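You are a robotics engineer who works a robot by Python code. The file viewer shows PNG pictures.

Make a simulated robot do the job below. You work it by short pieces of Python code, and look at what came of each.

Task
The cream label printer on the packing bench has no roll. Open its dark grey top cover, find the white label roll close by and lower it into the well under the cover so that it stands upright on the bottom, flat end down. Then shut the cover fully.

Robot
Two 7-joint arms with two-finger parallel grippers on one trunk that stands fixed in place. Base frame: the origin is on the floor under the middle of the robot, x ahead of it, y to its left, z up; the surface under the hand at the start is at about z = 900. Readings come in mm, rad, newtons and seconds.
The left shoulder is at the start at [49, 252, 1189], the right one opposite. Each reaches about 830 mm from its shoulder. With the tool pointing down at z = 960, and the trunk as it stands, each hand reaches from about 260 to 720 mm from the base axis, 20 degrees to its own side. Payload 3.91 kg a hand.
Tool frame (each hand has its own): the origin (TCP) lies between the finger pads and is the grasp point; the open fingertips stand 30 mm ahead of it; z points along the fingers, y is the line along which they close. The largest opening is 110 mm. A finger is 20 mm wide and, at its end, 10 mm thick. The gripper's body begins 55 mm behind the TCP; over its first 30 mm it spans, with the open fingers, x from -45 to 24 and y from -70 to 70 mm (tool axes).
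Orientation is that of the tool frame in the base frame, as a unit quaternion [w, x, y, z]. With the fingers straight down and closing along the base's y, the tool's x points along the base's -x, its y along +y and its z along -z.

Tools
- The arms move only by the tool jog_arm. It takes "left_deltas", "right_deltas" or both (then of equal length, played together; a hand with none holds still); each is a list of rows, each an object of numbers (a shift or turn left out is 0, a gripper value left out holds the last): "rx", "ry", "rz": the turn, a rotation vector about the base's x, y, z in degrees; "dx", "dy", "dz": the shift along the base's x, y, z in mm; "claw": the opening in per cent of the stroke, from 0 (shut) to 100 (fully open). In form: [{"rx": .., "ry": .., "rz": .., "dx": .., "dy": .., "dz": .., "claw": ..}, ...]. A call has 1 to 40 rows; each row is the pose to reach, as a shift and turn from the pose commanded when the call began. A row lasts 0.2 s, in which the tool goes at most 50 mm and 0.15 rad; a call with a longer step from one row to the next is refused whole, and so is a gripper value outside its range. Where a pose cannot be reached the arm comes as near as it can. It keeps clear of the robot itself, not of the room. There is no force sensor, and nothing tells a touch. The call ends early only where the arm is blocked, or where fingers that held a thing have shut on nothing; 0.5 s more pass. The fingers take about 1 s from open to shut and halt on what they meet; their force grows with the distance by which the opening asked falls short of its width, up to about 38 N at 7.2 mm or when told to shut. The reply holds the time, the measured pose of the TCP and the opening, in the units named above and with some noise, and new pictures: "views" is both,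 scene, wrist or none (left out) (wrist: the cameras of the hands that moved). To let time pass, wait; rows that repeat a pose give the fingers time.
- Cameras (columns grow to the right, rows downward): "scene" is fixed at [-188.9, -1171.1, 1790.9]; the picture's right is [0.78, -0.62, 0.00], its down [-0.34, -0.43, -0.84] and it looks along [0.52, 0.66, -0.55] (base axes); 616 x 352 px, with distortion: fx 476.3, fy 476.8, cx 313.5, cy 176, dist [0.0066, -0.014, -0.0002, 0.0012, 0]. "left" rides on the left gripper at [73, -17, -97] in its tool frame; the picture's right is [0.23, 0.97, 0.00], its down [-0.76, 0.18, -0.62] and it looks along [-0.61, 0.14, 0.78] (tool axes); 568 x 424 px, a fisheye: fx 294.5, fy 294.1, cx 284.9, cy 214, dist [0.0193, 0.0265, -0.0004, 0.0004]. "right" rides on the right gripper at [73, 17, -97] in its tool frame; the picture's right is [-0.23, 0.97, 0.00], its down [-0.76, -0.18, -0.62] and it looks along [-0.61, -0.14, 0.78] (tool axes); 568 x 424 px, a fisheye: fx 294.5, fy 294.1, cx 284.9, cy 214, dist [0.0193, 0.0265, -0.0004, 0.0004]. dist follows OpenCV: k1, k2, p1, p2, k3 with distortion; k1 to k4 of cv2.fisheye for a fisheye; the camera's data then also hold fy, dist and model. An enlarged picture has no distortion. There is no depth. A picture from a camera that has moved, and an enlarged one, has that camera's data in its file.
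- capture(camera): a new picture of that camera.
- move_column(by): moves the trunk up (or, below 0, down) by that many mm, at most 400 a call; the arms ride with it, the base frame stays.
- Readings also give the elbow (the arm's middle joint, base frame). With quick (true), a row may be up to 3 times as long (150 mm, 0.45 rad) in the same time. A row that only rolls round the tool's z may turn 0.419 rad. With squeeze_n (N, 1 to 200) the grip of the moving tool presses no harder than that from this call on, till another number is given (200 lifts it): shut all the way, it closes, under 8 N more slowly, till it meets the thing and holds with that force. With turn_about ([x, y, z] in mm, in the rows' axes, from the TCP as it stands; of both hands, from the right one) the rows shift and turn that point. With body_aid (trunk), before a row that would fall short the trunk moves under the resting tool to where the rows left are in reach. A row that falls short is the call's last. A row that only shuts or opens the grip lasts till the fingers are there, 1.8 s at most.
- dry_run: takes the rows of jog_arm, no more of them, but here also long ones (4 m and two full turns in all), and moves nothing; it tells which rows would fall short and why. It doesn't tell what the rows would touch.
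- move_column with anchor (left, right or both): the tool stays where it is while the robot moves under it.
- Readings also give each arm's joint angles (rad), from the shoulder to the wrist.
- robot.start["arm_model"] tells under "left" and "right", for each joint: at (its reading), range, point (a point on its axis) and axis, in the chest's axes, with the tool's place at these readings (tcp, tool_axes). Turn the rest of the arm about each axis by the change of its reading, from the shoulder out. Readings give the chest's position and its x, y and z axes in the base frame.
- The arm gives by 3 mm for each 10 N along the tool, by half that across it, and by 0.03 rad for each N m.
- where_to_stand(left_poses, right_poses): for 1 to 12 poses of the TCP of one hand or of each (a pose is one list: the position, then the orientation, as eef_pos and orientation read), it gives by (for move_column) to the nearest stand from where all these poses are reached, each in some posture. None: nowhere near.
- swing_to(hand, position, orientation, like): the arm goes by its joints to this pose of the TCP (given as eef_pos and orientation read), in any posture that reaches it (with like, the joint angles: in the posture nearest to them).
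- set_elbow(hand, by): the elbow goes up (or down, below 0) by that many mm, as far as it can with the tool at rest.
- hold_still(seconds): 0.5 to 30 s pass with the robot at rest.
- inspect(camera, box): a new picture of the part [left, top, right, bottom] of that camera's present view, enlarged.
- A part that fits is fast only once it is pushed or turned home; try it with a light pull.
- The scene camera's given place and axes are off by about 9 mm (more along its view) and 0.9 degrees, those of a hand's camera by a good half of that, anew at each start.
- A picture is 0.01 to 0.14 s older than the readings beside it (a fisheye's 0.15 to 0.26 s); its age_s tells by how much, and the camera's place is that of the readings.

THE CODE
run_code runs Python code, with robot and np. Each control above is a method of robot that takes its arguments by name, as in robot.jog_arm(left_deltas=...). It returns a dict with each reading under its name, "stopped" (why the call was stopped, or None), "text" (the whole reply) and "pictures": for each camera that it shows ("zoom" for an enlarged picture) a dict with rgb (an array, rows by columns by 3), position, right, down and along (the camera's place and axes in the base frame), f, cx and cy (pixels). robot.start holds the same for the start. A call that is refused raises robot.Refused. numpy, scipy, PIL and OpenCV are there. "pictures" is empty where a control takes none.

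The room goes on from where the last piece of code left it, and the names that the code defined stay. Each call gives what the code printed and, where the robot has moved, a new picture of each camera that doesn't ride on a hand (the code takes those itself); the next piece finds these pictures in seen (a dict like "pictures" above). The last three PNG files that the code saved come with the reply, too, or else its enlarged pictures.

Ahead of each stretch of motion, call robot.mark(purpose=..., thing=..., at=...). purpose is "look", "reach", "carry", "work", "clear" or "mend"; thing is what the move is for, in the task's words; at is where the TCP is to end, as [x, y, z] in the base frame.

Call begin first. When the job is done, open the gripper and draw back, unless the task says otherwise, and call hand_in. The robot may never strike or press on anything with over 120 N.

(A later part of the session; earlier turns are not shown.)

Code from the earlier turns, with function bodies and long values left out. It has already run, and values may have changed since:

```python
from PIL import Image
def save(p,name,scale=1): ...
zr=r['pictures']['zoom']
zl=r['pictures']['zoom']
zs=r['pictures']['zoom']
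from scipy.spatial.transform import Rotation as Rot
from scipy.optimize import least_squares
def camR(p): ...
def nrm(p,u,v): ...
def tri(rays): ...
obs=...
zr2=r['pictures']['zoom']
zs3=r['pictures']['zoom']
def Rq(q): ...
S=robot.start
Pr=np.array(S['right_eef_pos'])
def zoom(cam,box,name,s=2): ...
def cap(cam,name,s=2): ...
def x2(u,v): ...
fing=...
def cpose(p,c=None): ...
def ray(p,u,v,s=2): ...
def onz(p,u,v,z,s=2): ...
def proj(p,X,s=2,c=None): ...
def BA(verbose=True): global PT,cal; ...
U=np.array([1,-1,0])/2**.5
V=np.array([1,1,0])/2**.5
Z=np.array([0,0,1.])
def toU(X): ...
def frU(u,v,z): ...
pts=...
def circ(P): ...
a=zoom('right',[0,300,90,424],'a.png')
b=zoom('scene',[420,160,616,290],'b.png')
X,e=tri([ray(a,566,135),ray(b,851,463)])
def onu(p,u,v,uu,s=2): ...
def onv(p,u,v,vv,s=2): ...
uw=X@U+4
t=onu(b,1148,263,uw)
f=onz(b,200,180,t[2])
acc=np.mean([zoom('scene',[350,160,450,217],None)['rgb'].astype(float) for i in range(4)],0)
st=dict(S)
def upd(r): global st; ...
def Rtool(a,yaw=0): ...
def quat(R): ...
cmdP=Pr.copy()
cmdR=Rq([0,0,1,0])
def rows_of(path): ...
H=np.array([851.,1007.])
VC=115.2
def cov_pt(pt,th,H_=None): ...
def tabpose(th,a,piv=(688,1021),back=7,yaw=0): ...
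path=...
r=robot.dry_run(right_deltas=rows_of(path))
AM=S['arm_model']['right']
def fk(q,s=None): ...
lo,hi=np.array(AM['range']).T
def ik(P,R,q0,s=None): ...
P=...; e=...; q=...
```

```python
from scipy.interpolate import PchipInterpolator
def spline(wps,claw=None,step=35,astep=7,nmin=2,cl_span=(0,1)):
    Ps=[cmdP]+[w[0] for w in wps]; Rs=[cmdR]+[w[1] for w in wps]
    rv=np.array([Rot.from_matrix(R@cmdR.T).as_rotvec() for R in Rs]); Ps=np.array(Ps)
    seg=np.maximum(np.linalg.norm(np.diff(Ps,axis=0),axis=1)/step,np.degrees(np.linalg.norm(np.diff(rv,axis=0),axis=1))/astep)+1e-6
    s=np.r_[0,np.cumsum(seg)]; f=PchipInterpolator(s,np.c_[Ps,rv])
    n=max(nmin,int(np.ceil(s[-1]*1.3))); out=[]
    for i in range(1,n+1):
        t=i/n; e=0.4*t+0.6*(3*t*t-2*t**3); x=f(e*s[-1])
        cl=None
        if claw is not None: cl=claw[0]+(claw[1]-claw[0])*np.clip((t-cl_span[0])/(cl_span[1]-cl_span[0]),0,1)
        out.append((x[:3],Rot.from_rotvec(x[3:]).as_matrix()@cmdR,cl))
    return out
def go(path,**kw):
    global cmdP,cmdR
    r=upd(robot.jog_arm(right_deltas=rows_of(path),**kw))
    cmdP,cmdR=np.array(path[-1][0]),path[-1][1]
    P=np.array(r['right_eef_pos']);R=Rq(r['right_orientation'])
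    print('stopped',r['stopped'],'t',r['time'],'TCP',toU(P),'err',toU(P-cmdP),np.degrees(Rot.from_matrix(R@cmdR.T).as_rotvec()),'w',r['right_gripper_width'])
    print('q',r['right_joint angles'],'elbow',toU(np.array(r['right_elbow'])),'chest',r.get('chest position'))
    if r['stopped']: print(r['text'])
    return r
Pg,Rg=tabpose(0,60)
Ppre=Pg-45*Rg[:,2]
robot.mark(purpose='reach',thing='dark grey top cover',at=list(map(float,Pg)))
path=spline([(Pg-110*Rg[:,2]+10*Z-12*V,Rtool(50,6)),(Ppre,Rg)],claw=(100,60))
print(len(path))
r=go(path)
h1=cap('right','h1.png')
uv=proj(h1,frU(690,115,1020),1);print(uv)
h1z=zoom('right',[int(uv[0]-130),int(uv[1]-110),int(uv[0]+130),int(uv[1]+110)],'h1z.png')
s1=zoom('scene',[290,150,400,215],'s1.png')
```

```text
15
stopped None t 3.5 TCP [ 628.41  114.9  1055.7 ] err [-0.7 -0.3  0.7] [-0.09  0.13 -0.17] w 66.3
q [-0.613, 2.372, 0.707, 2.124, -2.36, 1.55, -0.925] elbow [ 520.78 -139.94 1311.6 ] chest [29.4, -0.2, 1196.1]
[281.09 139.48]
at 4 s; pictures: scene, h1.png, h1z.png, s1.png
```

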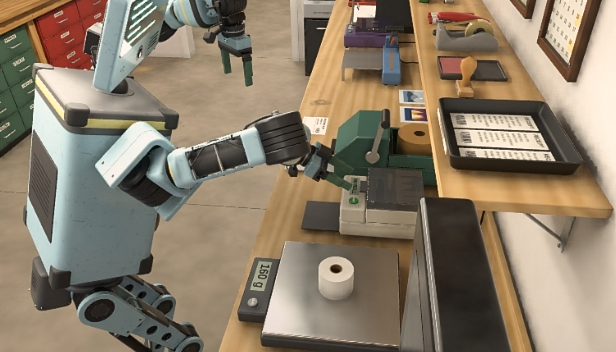

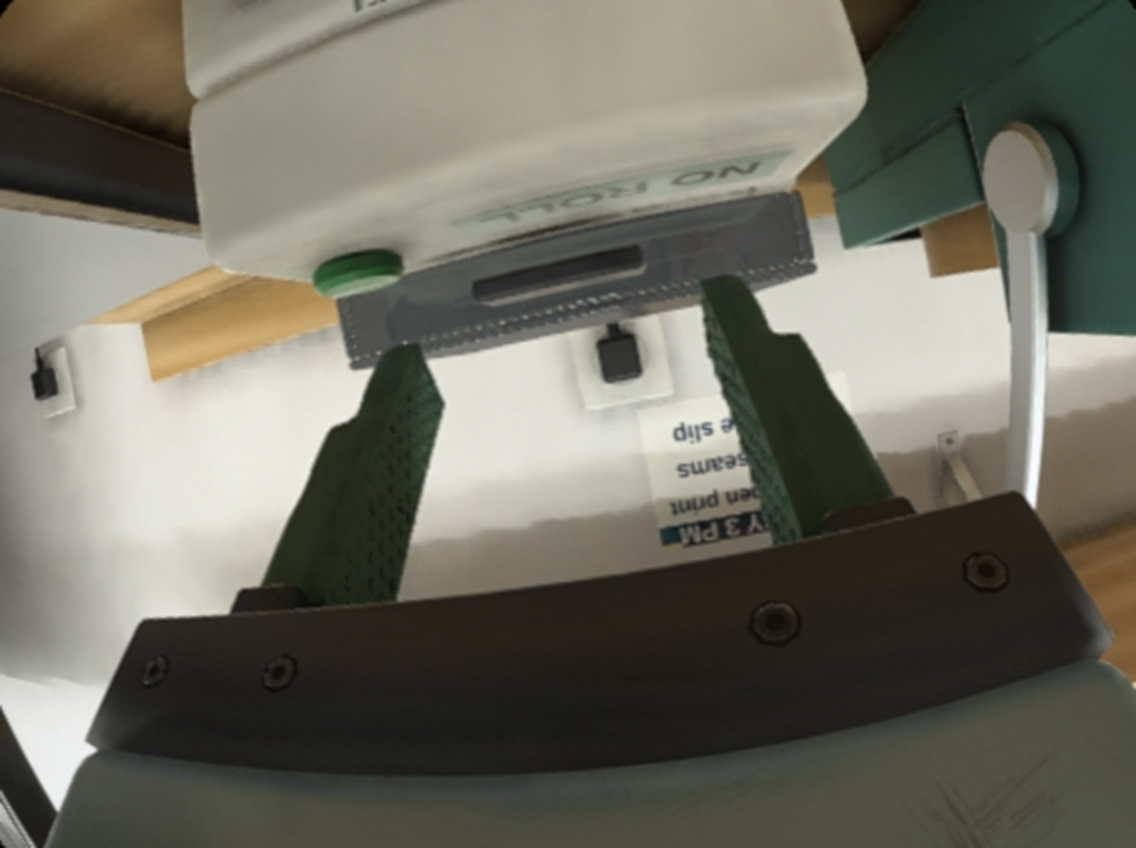

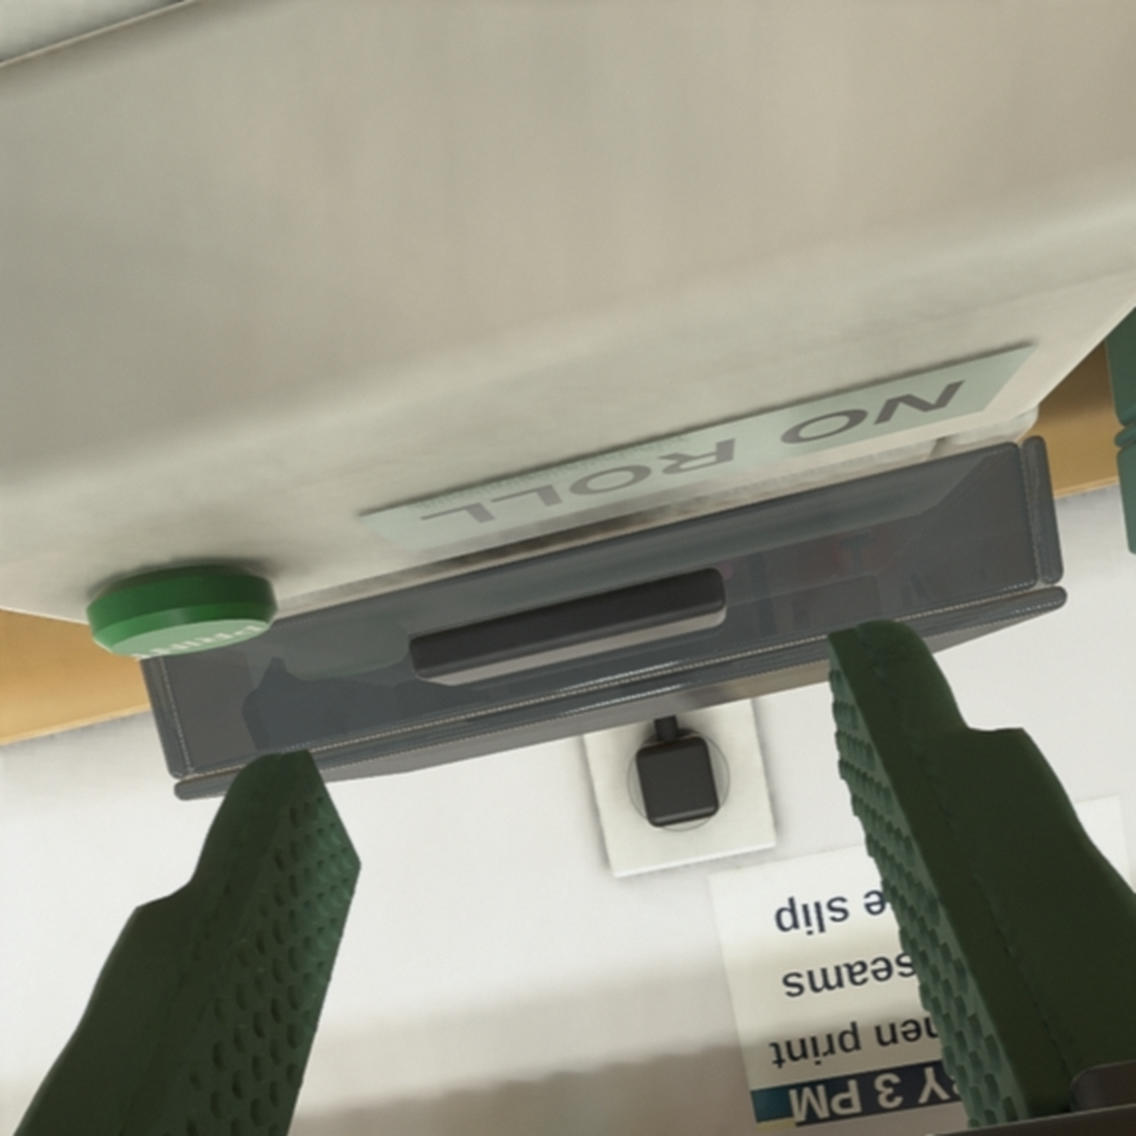

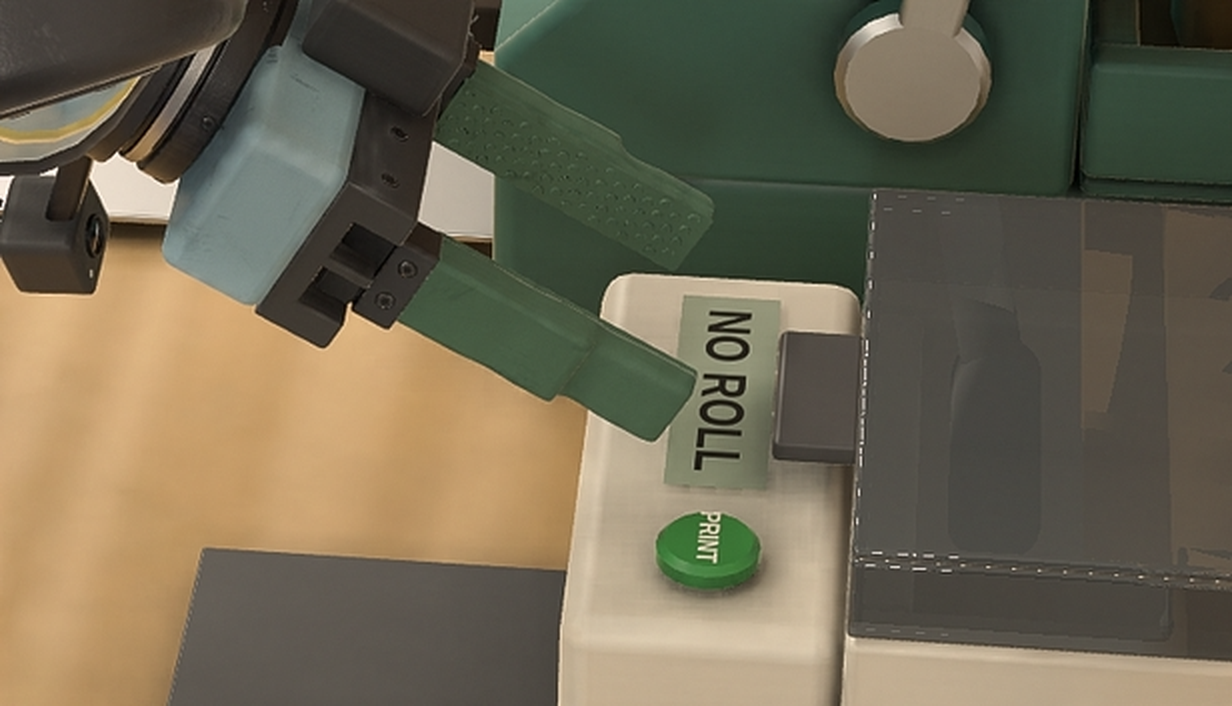

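```python
for k,uv in {'dFR':(358,516),'dFL':(1037,345),'dBL':(983,412),'tFR':(414,677),'tFL':(727,609),'cTFR':(176,802),'cTFL':(1069,604),'cBFL':(1042,434)}.items():
    print(k,proj(h1z,PT[k]),uv); obs[k].append((h1z,*uv))
P1=np.array(st['right_eef_pos']);R1=Rq(st['right_orientation'])
fing+=[(s1,668,270,P1,R1,1,1,33.15),(s1,713,216,P1,R1,-1,1,33.15),(h1z,308,750,P1,R1,1,-1,33.15),(h1z,361,865,P1,R1,-1,-1,33.15),(h1z,828,632,P1,R1,1,1,33.15)]
obs['btn']=[(zr,505,476),(zl,197,390),(zs,246,453),(h1z,188,637)]
BA()
print(toU(onu(h1z,410,637,toU(PT['tFR'])[0])),toU(onu(h1z,720,567,toU(PT['tFR'])[0])))
```

```text
dFR [363.61 532.91] (358, 516)
dFL [1032.    370.25] (1037, 345)
dBL [982.58 429.45] (983, 412)
tFR [418.58 683.59] (414, 677)
tFL [731.83 611.88] (727, 609)
cTFR [183.2  799.42] (176, 802)
cTFL [1062.73  615.57] (1069, 604)
cBFL [1036.17  454.41] (1042, 434)
cost 49.58692546907378 g [-0.2   0.91  0.41]
[[ 0.75 -2.63  6.74]
 [ 1.48  5.72  5.67]
 [-0.47  0.9   2.62]] [[-0.25  0.1   0.38]
 [ 0.36 -0.03  0.04]
 [-1.18 -0.77  0.42]]
cTFR [ 520.5  -470.43 1031.4 ] uv [ 700.69   35.41 1031.4 ] sd [0.56 0.81 0.63] [np.float64(0.8), np.float64(11.0), np.float64(6.1)]
cTFL [ 633.31 -358.17 1031.1 ] uv [ 701.08  194.55 1031.1 ] sd [0.8  0.7  0.52] [np.float64(2.1), np.float64(2.4), np.float64(0.3), np.float64(0.9)]
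cTBL [ 738.13 -463.35 1031.26] uv [ 849.57  194.3  1031.26] sd [1.1  1.   0.59] [np.float64(3.2), np.float64(1.5)]
cBFR [ 520.45 -470.37 1006.09] uv [ 700.61   35.41 1006.09] sd [0.81 0.82 0.84] [np.float64(0.0), np.float64(0.0)]
cBFL [ 632.84 -358.62 1004.03] uv [ 701.06  193.9  1004.03] sd [1.07 0.84 0.63] [np.float64(1.0), np.float64(3.7), np.float64(0.9)]
dFR [ 528.14 -394.17 1003.74] uv [ 652.17   94.74 1003.74] sd [0.64 0.73 0.56] [np.float64(1.0), np.float64(2.6), np.float64(0.4), np.float64(1.5)]
dFL [ 587.58 -334.52 1003.56] uv [ 652.02  178.94 1003.56] sd [0.86 0.67 0.58] [np.float64(2.6), np.float64(1.3), np.float64(1.9), np.float64(1.1)]
dBL [ 606.29 -352.64 1003.69] uv [ 678.07  179.36 1003.69] sd [0.82 0.72 0.56] [np.float64(2.4), np.float64(0.6), np.float64(1.0), np.float64(1.3)]
dBR [ 546.48 -412.78 1003.86] uv [ 678.3    94.54 1003.86] sd [0.72 0.77 0.61] [np.float64(1.0), np.float64(1.4), np.float64(1.6)]
tFR [ 544.46 -417.05 1021.87] uv [ 679.89   90.09 1021.87] sd [0.64 0.75 0.55] [np.float64(1.2), np.float64(7.7), np.float64(3.8), np.float64(0.9)]
tFL [ 579.42 -381.9  1021.96] uv [ 679.76  139.67 1021.96] sd [0.76 0.76 0.61] [np.float64(3.8), np.float64(6.8), np.float64(2.2), np.float64(1.7)]
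tBR [ 559.25 -431.77 1021.39] uv [ 700.76   90.14 1021.39] sd [0.7  0.76 0.64] [np.float64(0.9), np.float64(0.8), np.float64(0.3)]
tBL [ 594.28 -396.13 1021.54] uv [ 700.33  140.12 1021.54] sd [0.94 0.89 0.85] [np.float64(5.8), np.float64(4.7), np.float64(0.9)]
trFR [ 404.13 -332.46  907.41] uv [520.85  50.68 907.41] sd [0.88 1.   1.15] [np.float64(1.1), np.float64(0.3), np.float64(1.1)]
trFL [ 495.02 -241.21  907.5 ] uv [520.59 179.47 907.5 ] sd [1.09 0.96 1.17] [np.float64(0.4), np.float64(0.4), np.float64(1.3)]
stFR [543.16 -53.06 905.94] uv [421.59 346.55 905.94] sd [1.56 1.14 1.97] [np.float64(0.7), np.float64(0.7)]
stFL [613.24  16.96 905.97] uv [421.63 445.62 905.97] sd [1.88 1.34 1.98] [np.float64(0.7), np.float64(0.7)]
slFR [734.99 124.16 896.72] uv [431.93 607.51 896.72] sd [2.94 2.08 2.96] [np.float64(1.0), np.float64(0.5)]
slFL [833.96 222.78 896.71] uv [432.17 747.23 896.71] sd [3.45 2.45 2.98] [np.float64(0.6), np.float64(0.5)]
slBR [806.23  53.35 896.73] uv [532.37 607.81 896.73] sd [3.49 1.8  2.97] [np.float64(0.3), np.float64(0.6)]
sdFR [ 158.01 -464.77  941.14] uv [ 440.37 -216.91  941.14] sd [0.82 1.12 1.43] [np.float64(0.5), np.float64(0.6)]
sdFL [ 224.33 -397.83  941.14] uv [ 439.93 -122.69  941.14] sd [0.87 1.06 1.43] [np.float64(0.3), np.float64(0.4)]
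sdBL [ 249.04 -421.12  941.11] uv [ 473.87 -121.68  941.11] sd [0.89 1.09 1.43] [np.float64(0.5), np.float64(0.6)]
sdBR [ 181.79 -488.82  941.15] uv [ 474.19 -217.11  941.15] sd [0.81 1.14 1.43] [np.float64(0.2), np.float64(0.3)]
spFR [ 112.82 -590.03  950.08] uv [ 496.99 -337.44  950.08] sd [0.81 1.34 1.47] [np.float64(1.1), np.float64(1.1)]
spFL [ 314.84 -387.27  950.  ] uv [496.46 -51.22 950.  ] sd [1.01 1.16 1.49] [np.float64(0.9), np.float64(1.1)]
roll [ 314.49 -589.57 1009.49] uv [ 639.27 -194.51 1009.49] sd [0.6  1.09 1.17] [np.float64(0.2), np.float64(0.5)]
btn [ 514.77 -426.06 1011.08] uv [ 665.27   62.73 1011.08] sd [0.63 0.74 0.56] [np.float64(1.0), np.float64(5.0), np.float64(0.2), np.float64(2.5)]
[ 679.89   90.94 1015.9 ] [ 679.89  139.67 1015.99]
at 4 s; pictures: none, as the robot has not moved
```

```python
H=np.array([850.,1005.]); VC=115.1
def tabpose(th,a,piv=(686.8,1018.7),pt=(1.7,0,24)):
    q=cov_pt(piv,th); R=Rtool(a); return frU(q[0],VC,q[1])-R@np.array(pt),R
Pg,Rg=tabpose(0,60)
robot.mark(purpose='reach',thing='dark grey top cover',at=list(map(float,Pg)))
r=go(spline([(Pg,Rg)],step=20))
r=go([(Pg,Rg,0)],squeeze_n=10)
h2z=zoom('right',[150,50,410,270],'h2z.png')
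s2=zoom('scene',[320,150,430,215],'s2.png')
```

```text
stopped None t 4.5 TCP [ 665.25  115.97 1032.2 ] err [-1.62  0.87  0.03] [-0.14  0.26 -0.24] w 66.3
q [-0.663, 2.361, 0.663, 2.009, -2.421, 1.445, -0.949] elbow [ 529.48 -139.3  1298.2 ] chest [29.5, -0.0, 1196.0]
stopped None t 6.1 TCP [ 667.72  114.62 1032.7 ] err [ 0.86 -0.48  0.53] [-0.18  0.17 -0.22] w 49.8
q [-0.663, 2.361, 0.663, 2.011, -2.421, 1.445, -0.949] elbow [ 529.48 -139.3  1298.2 ] chest [29.3, -0.1, 1196.0]
at 6 s; pictures: scene, h2z.png, s2.png
```

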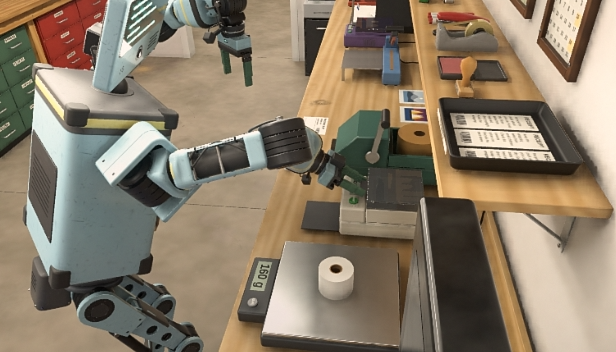

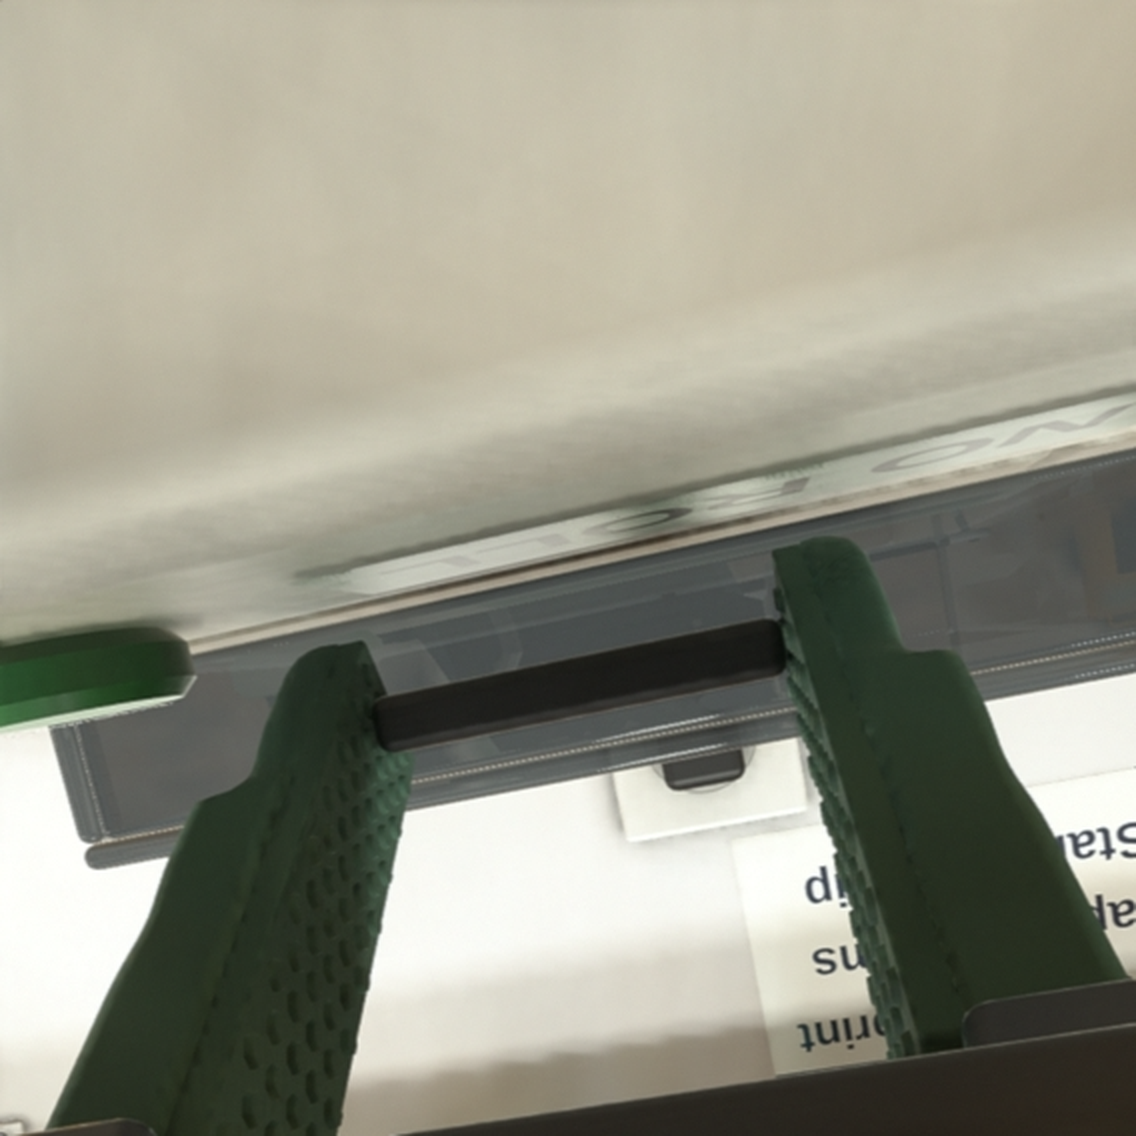

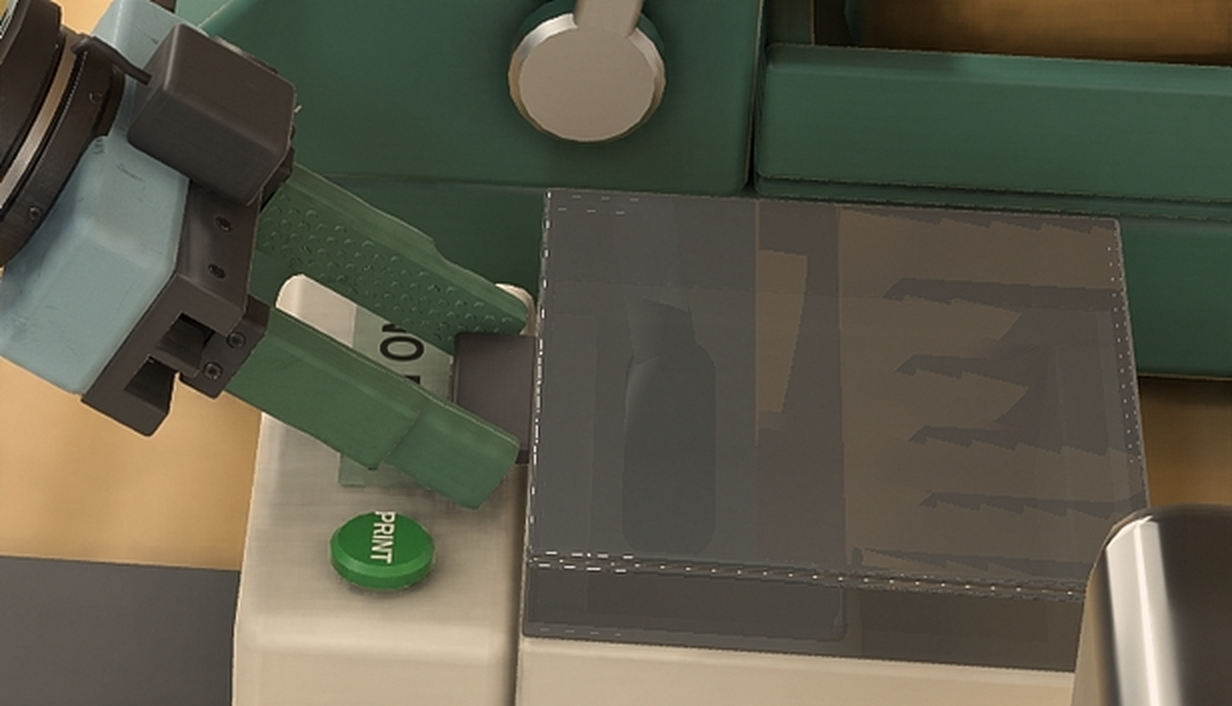

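```python
robot.mark(purpose='work',thing='dark grey top cover',at=list(map(float,tabpose(100,50)[0])))
r=go([tabpose(t,60-.1*t) for t in (2,5,9,14,19,22)])
h3z=zoom('right',[120,20,440,300],'h3z.png')
s3=zoom('scene',[320,140,445,212],'s3.png')
l3=zoom('left',[0,90,130,230],'l3.png')
def cp(u,v,z,th):
    q=cov_pt((u,z),th); return frU(q[0],v,q[1])
for nm,pt in {'TFL':(700.8,194.5,1031.2),'TBL':(849.6,194.4,1031.2),'BFR':(700.6,35.4,1006),'TFR':(700.7,35.4,1031.2)}.items():
    print(nm,proj(s3,cp(*pt,22)),proj(l3,cp(*pt,22)),proj(h3z,cp(*pt,22)))
```

```text
stopped None t 7.7 TCP [ 685.12  114.76 1092.1 ] err [ 0.7  -0.34 -0.97] [-0.13  0.12  0.04] w 49.9
q [-0.525, 2.311, 0.702, 1.969, -2.285, 1.401, -1.143] elbow [ 519.02 -168.01 1318.3 ] chest [29.5, -0.2, 1196.0]
TFL [562.66 115.14] [327.62 842.64] [1043.27  628.11]
TBL [1029.69  304.36] [294.44 929.54] [840.79 486.73]
BFR [511.9  505.98] [-422.11  227.39] [152.64 678.81]
TFR [553.97 435.58] [-599.83  278.16] [212.44 793.16]
at 8 s; pictures: scene, h3z.png, s3.png, l3.png
```

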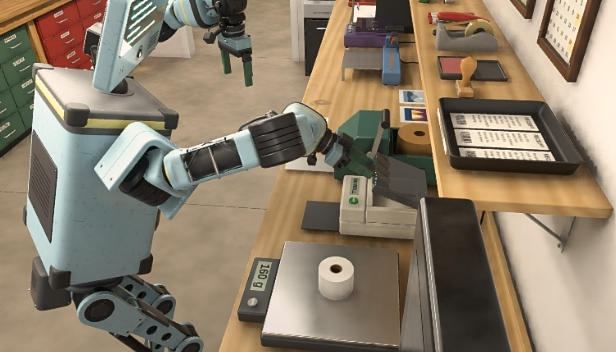

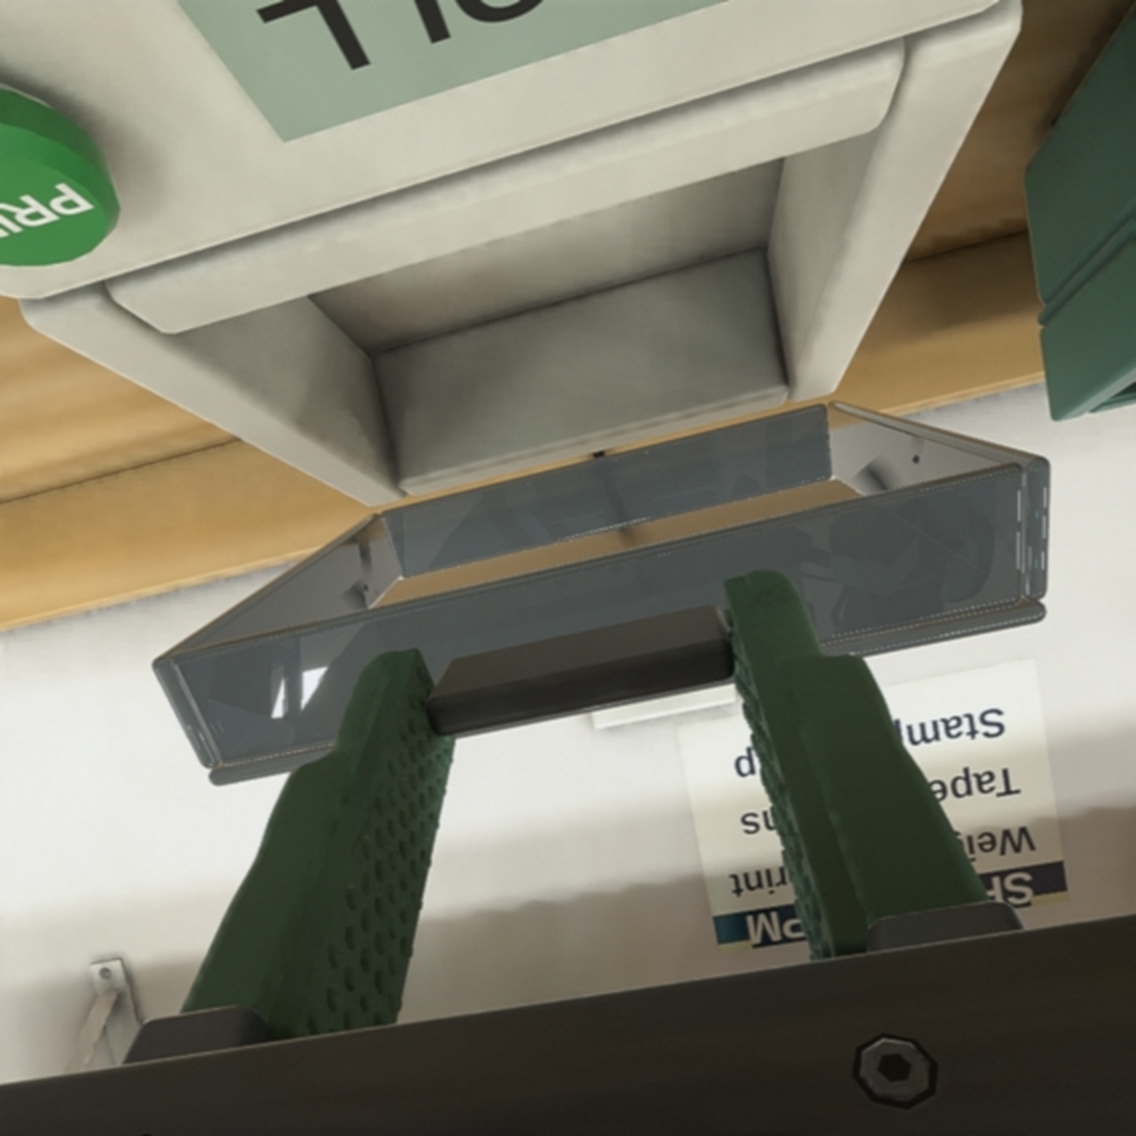

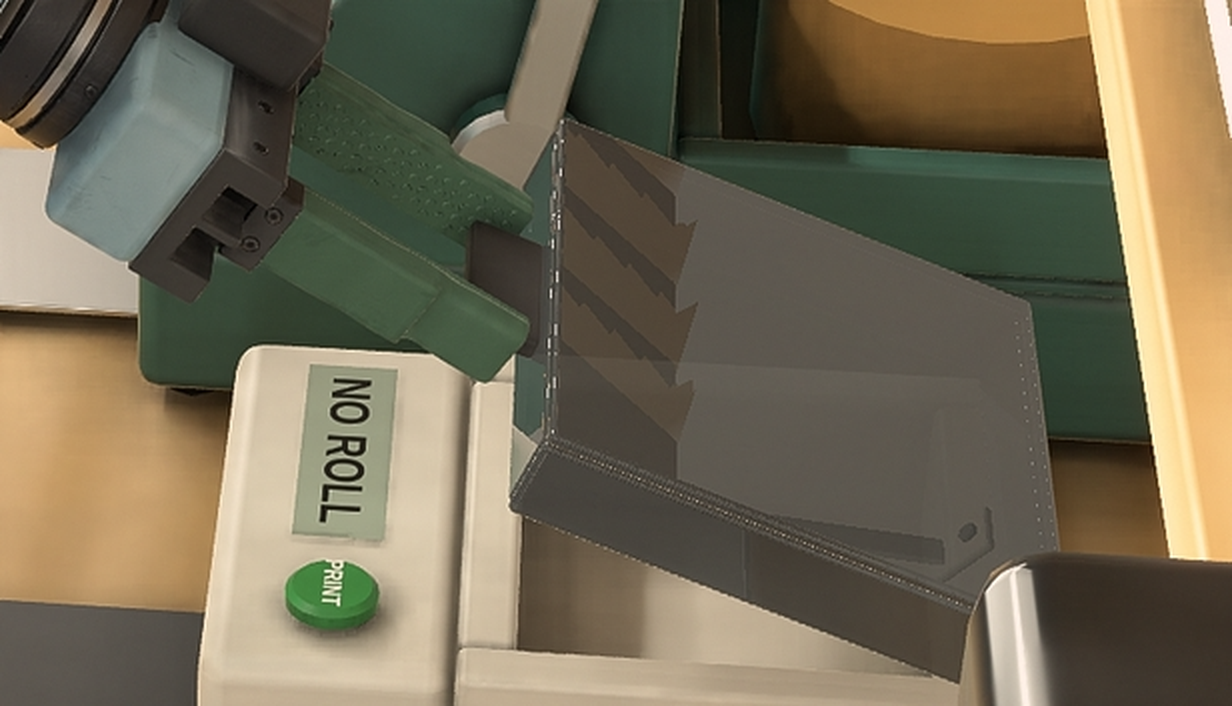

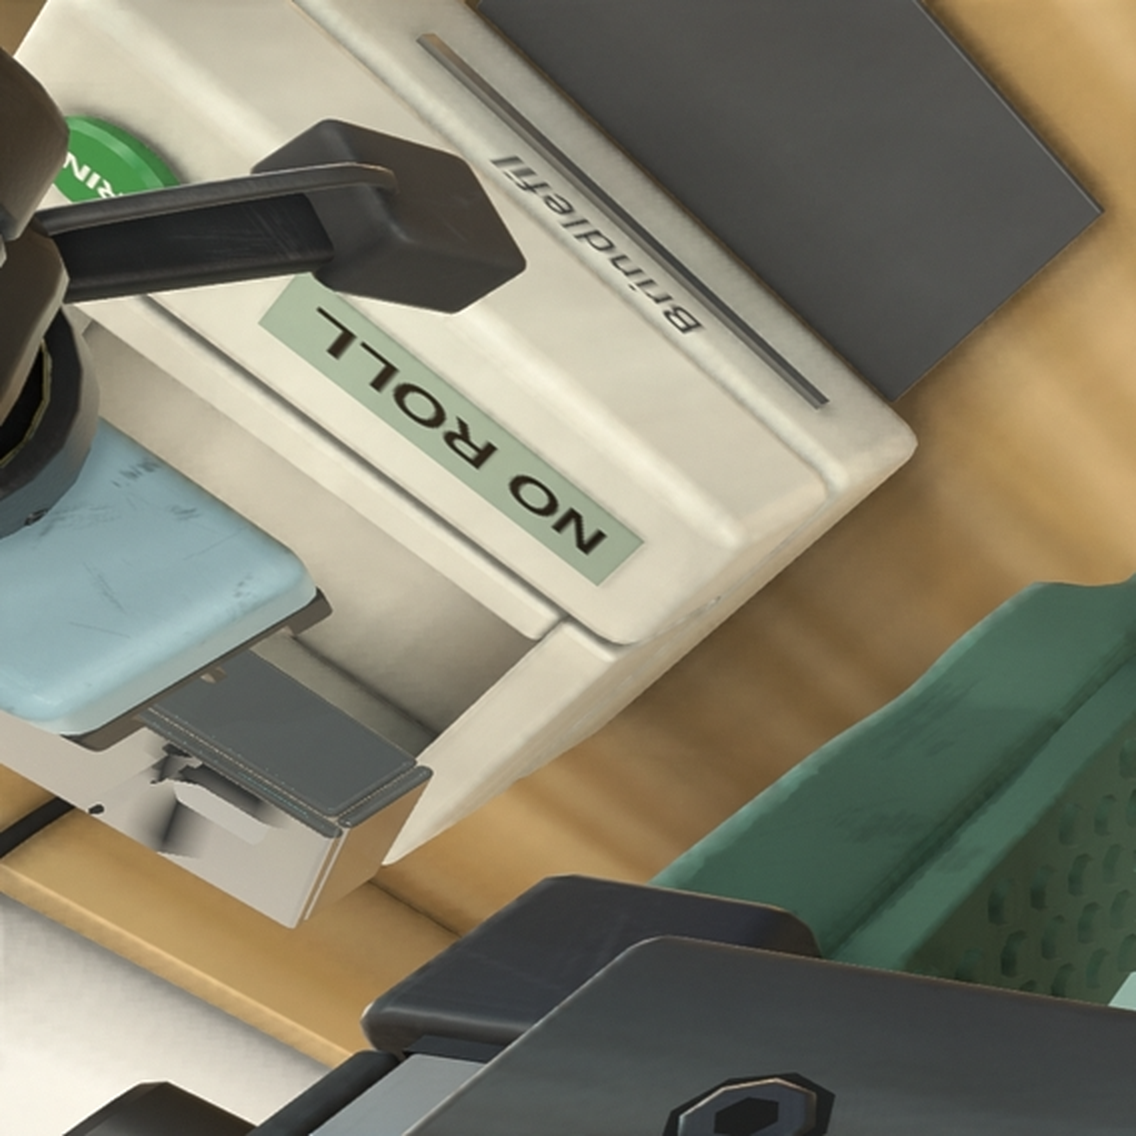

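```python
def atilt(t): return 57.8-(t-22)*(2.8/76)
robot.mark(purpose='work',thing='dark grey top cover',at=list(map(float,tabpose(98,55)[0])))
r=go([tabpose(t,atilt(t)) for t in (25,30,37,44,51,58,65,72,79,85,90,94,97,98)])
h4z=zoom('right',[120,20,440,300],'h4z.png')
s4=zoom('scene',[320,95,470,225],'s4.png')
l4=zoom('left',[0,90,130,260],'l4.png')
for th in (90,98):
  for nm,pt in {'BFL':(700.8,194.5,1006),'BFR':(700.6,35.4,1006),'TFR':(700.7,35.4,1031.2)}.items():
    print(th,nm,proj(s4,cp(*pt,th)),proj(l4,cp(*pt,th)),proj(h4z,cp(*pt,th)))
```

```text
stopped None t 10.8 TCP [ 867.41  115.33 1181.1 ] err [-0.19  0.23  1.24] [ 0.04 -0.03  0.1 ] w 49.9
q [-0.609, 2.417, 0.763, 1.141, -1.946, 1.012, -1.81] elbow [ 521.99 -126.57 1315.4 ] chest [31.0, 1.0, 1195.1]
90 BFL [790.14 203.19] [-161.83 1126.82] [1234.25  423.33]
90 BFR [815.89 376.87] [-1306.2    662.58] [-49.2 714.8]
90 TFR [873.57 380.2 ] [-1311.82   721.59] [ 88.88 714.28]
98 BFL [832.37 208.02] [-181.22 1149.38] [1129.22  467.11]
98 BFR [862.98 382.45] [-1295.84   707.32] [ 66.37 705.05]
98 TFR [919.06 392.35] [-1268.22   752.67] [162.62 687.96]
at 11 s; pictures: scene, h4z.png, s4.png, l4.png
```

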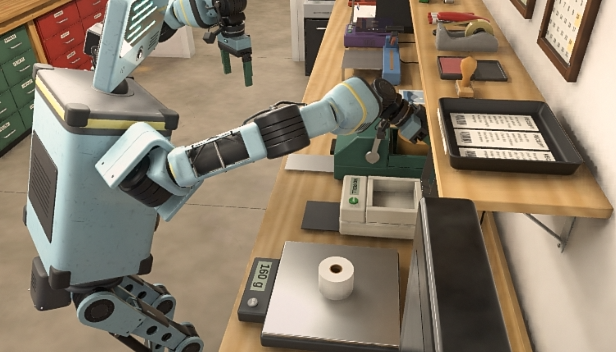

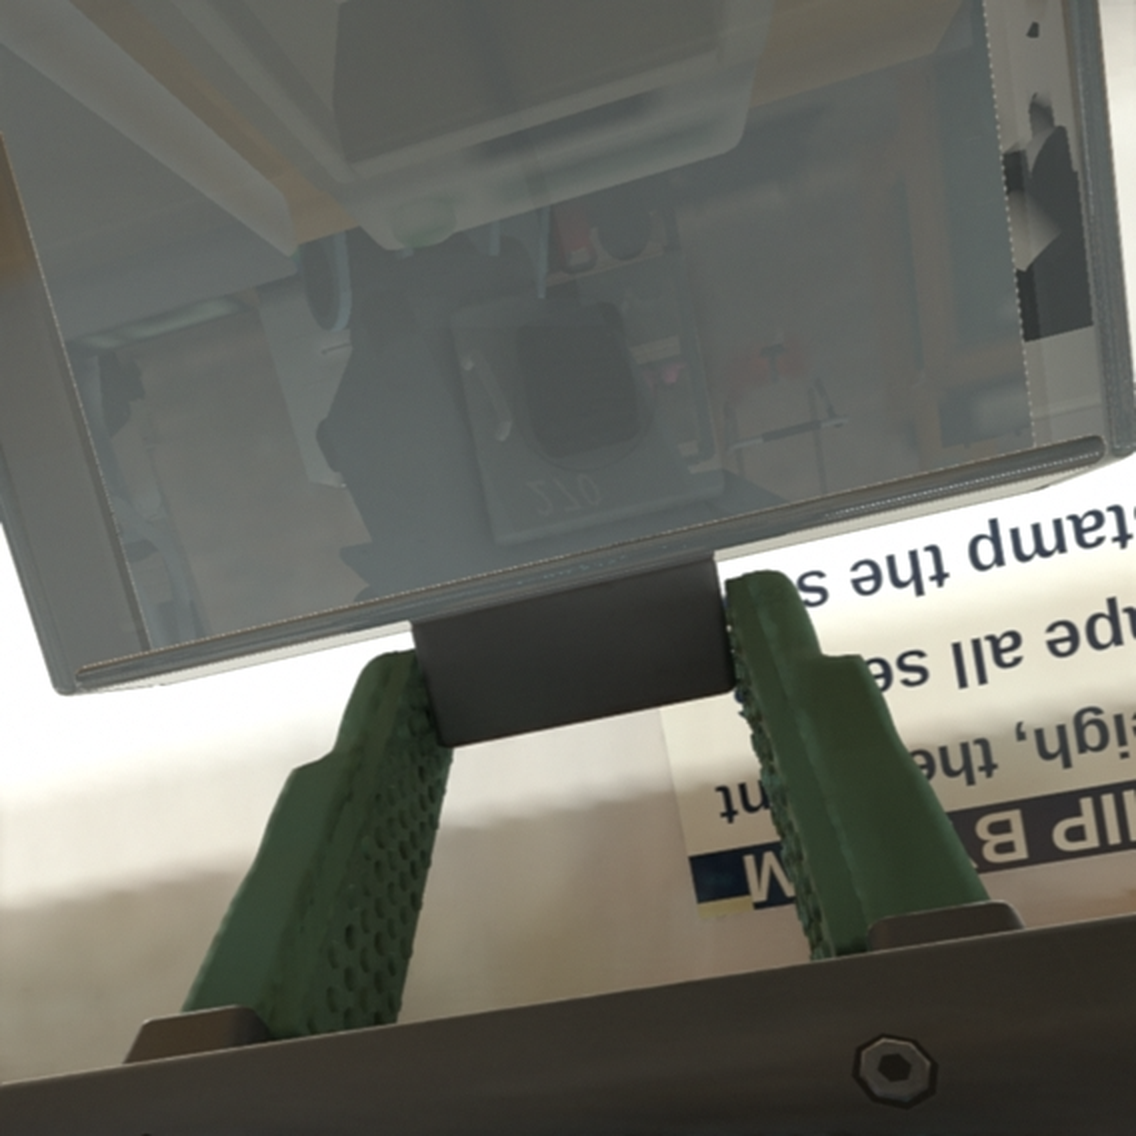

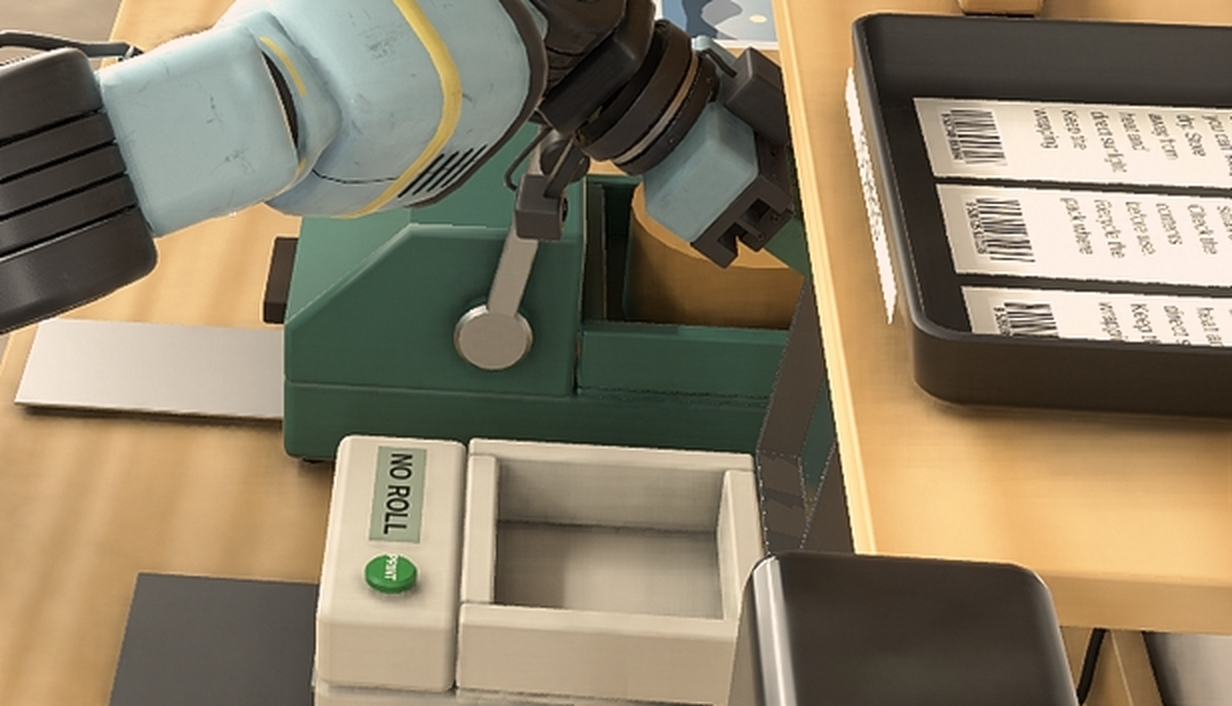

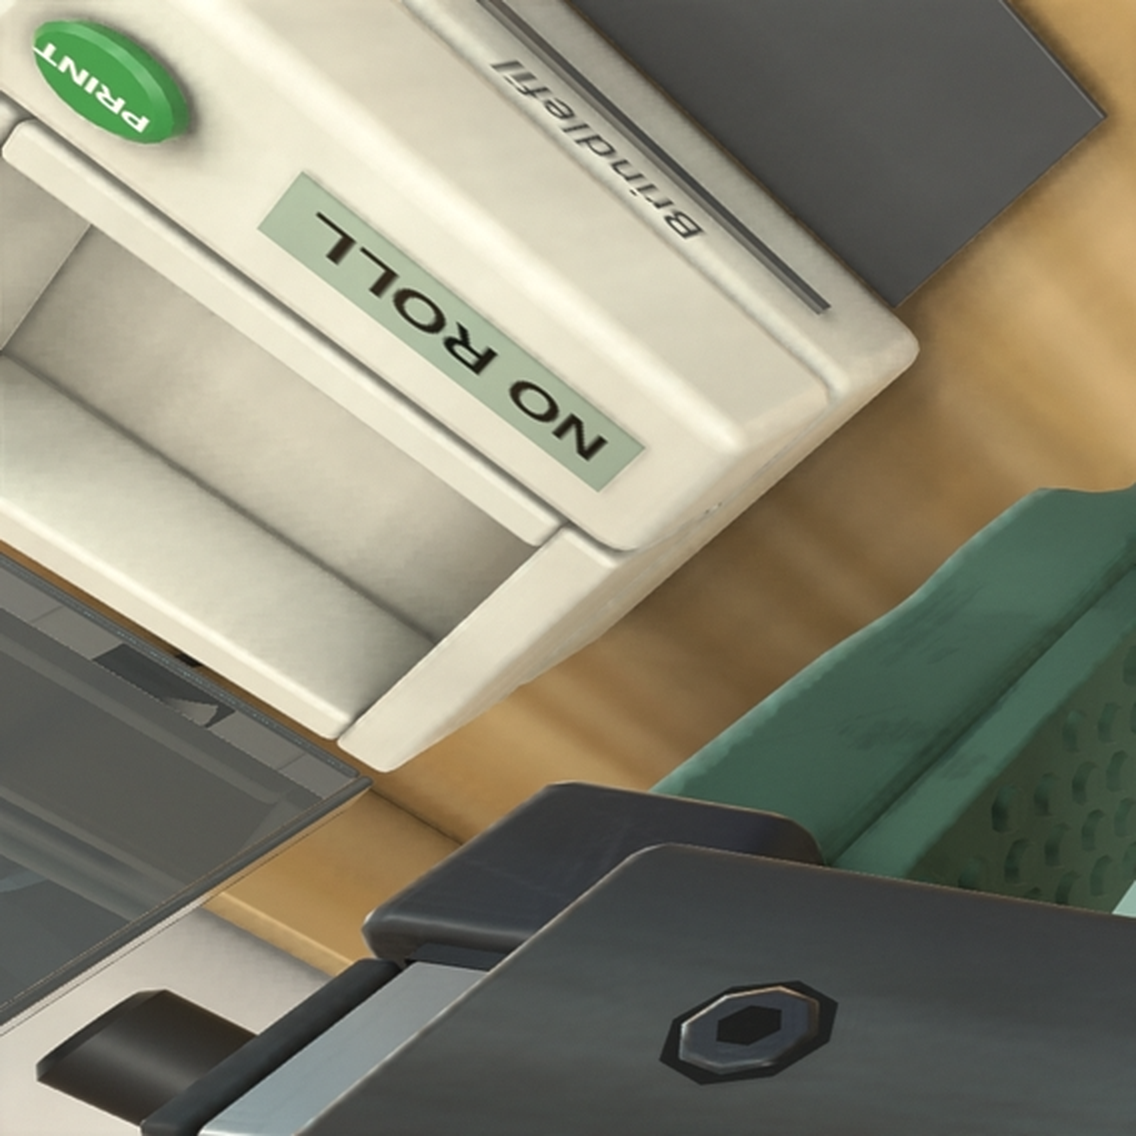

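```python
for nm,rs in {'floor BR':[(h3z,369,355),(l4,1,352)],'floor BL':[(h3z,767,247),(s4,716,533)],'rim FL':[(h3z,880,125),(s4,495,458),(l4,541,545)],'rim FR':[(h3z,166,333),(s4,491,603),(l4,3,157)],'rim BL':[(h3z,789,390),(s4,724,472),(l4,355,720)]}.items():
    X,e=tri([ray(*q) for q in rs]); print(nm,toU(X),np.array(e))
print(toU(onv(s4,499,520,178)))
robot.mark(purpose='clear',thing='dark grey top cover',at=list(map(float,cmdP-60*cmdR[:,2])))
r=go([(cmdP,cmdR,62)])
h5z=zoom('right',[90,0,470,320],'h5z.png')
l5=zoom('left',[0,90,130,260],'l5.png')
```

```text
floor BR [834.79  51.34 960.69] [0.99 0.99]
floor BL [834.04 179.1  960.87] [0.3 0.3]
rim FL [ 714.18  178.21 1001.57] [0.66 0.16 0.6 ]
rim FR [ 714.91   52.27 1002.08] [0.28 0.03 0.25]
rim BL [ 833.82  178.15 1001.87] [0.93 0.66 0.31]
[718.65 178.   961.14]
stopped None t 11.6 TCP [ 867.97  116.74 1179.6 ] err [ 0.38  1.64 -0.26] [ 0.04 -0.03  0.1 ] w 68.1
q [-0.609, 2.417, 0.761, 1.143, -1.948, 1.012, -1.806] elbow [ 521.99 -126.57 1315.4 ] chest [31.1, 1.1, 1195.1]
at 12 s; pictures: scene, h5z.png, l5.png
```

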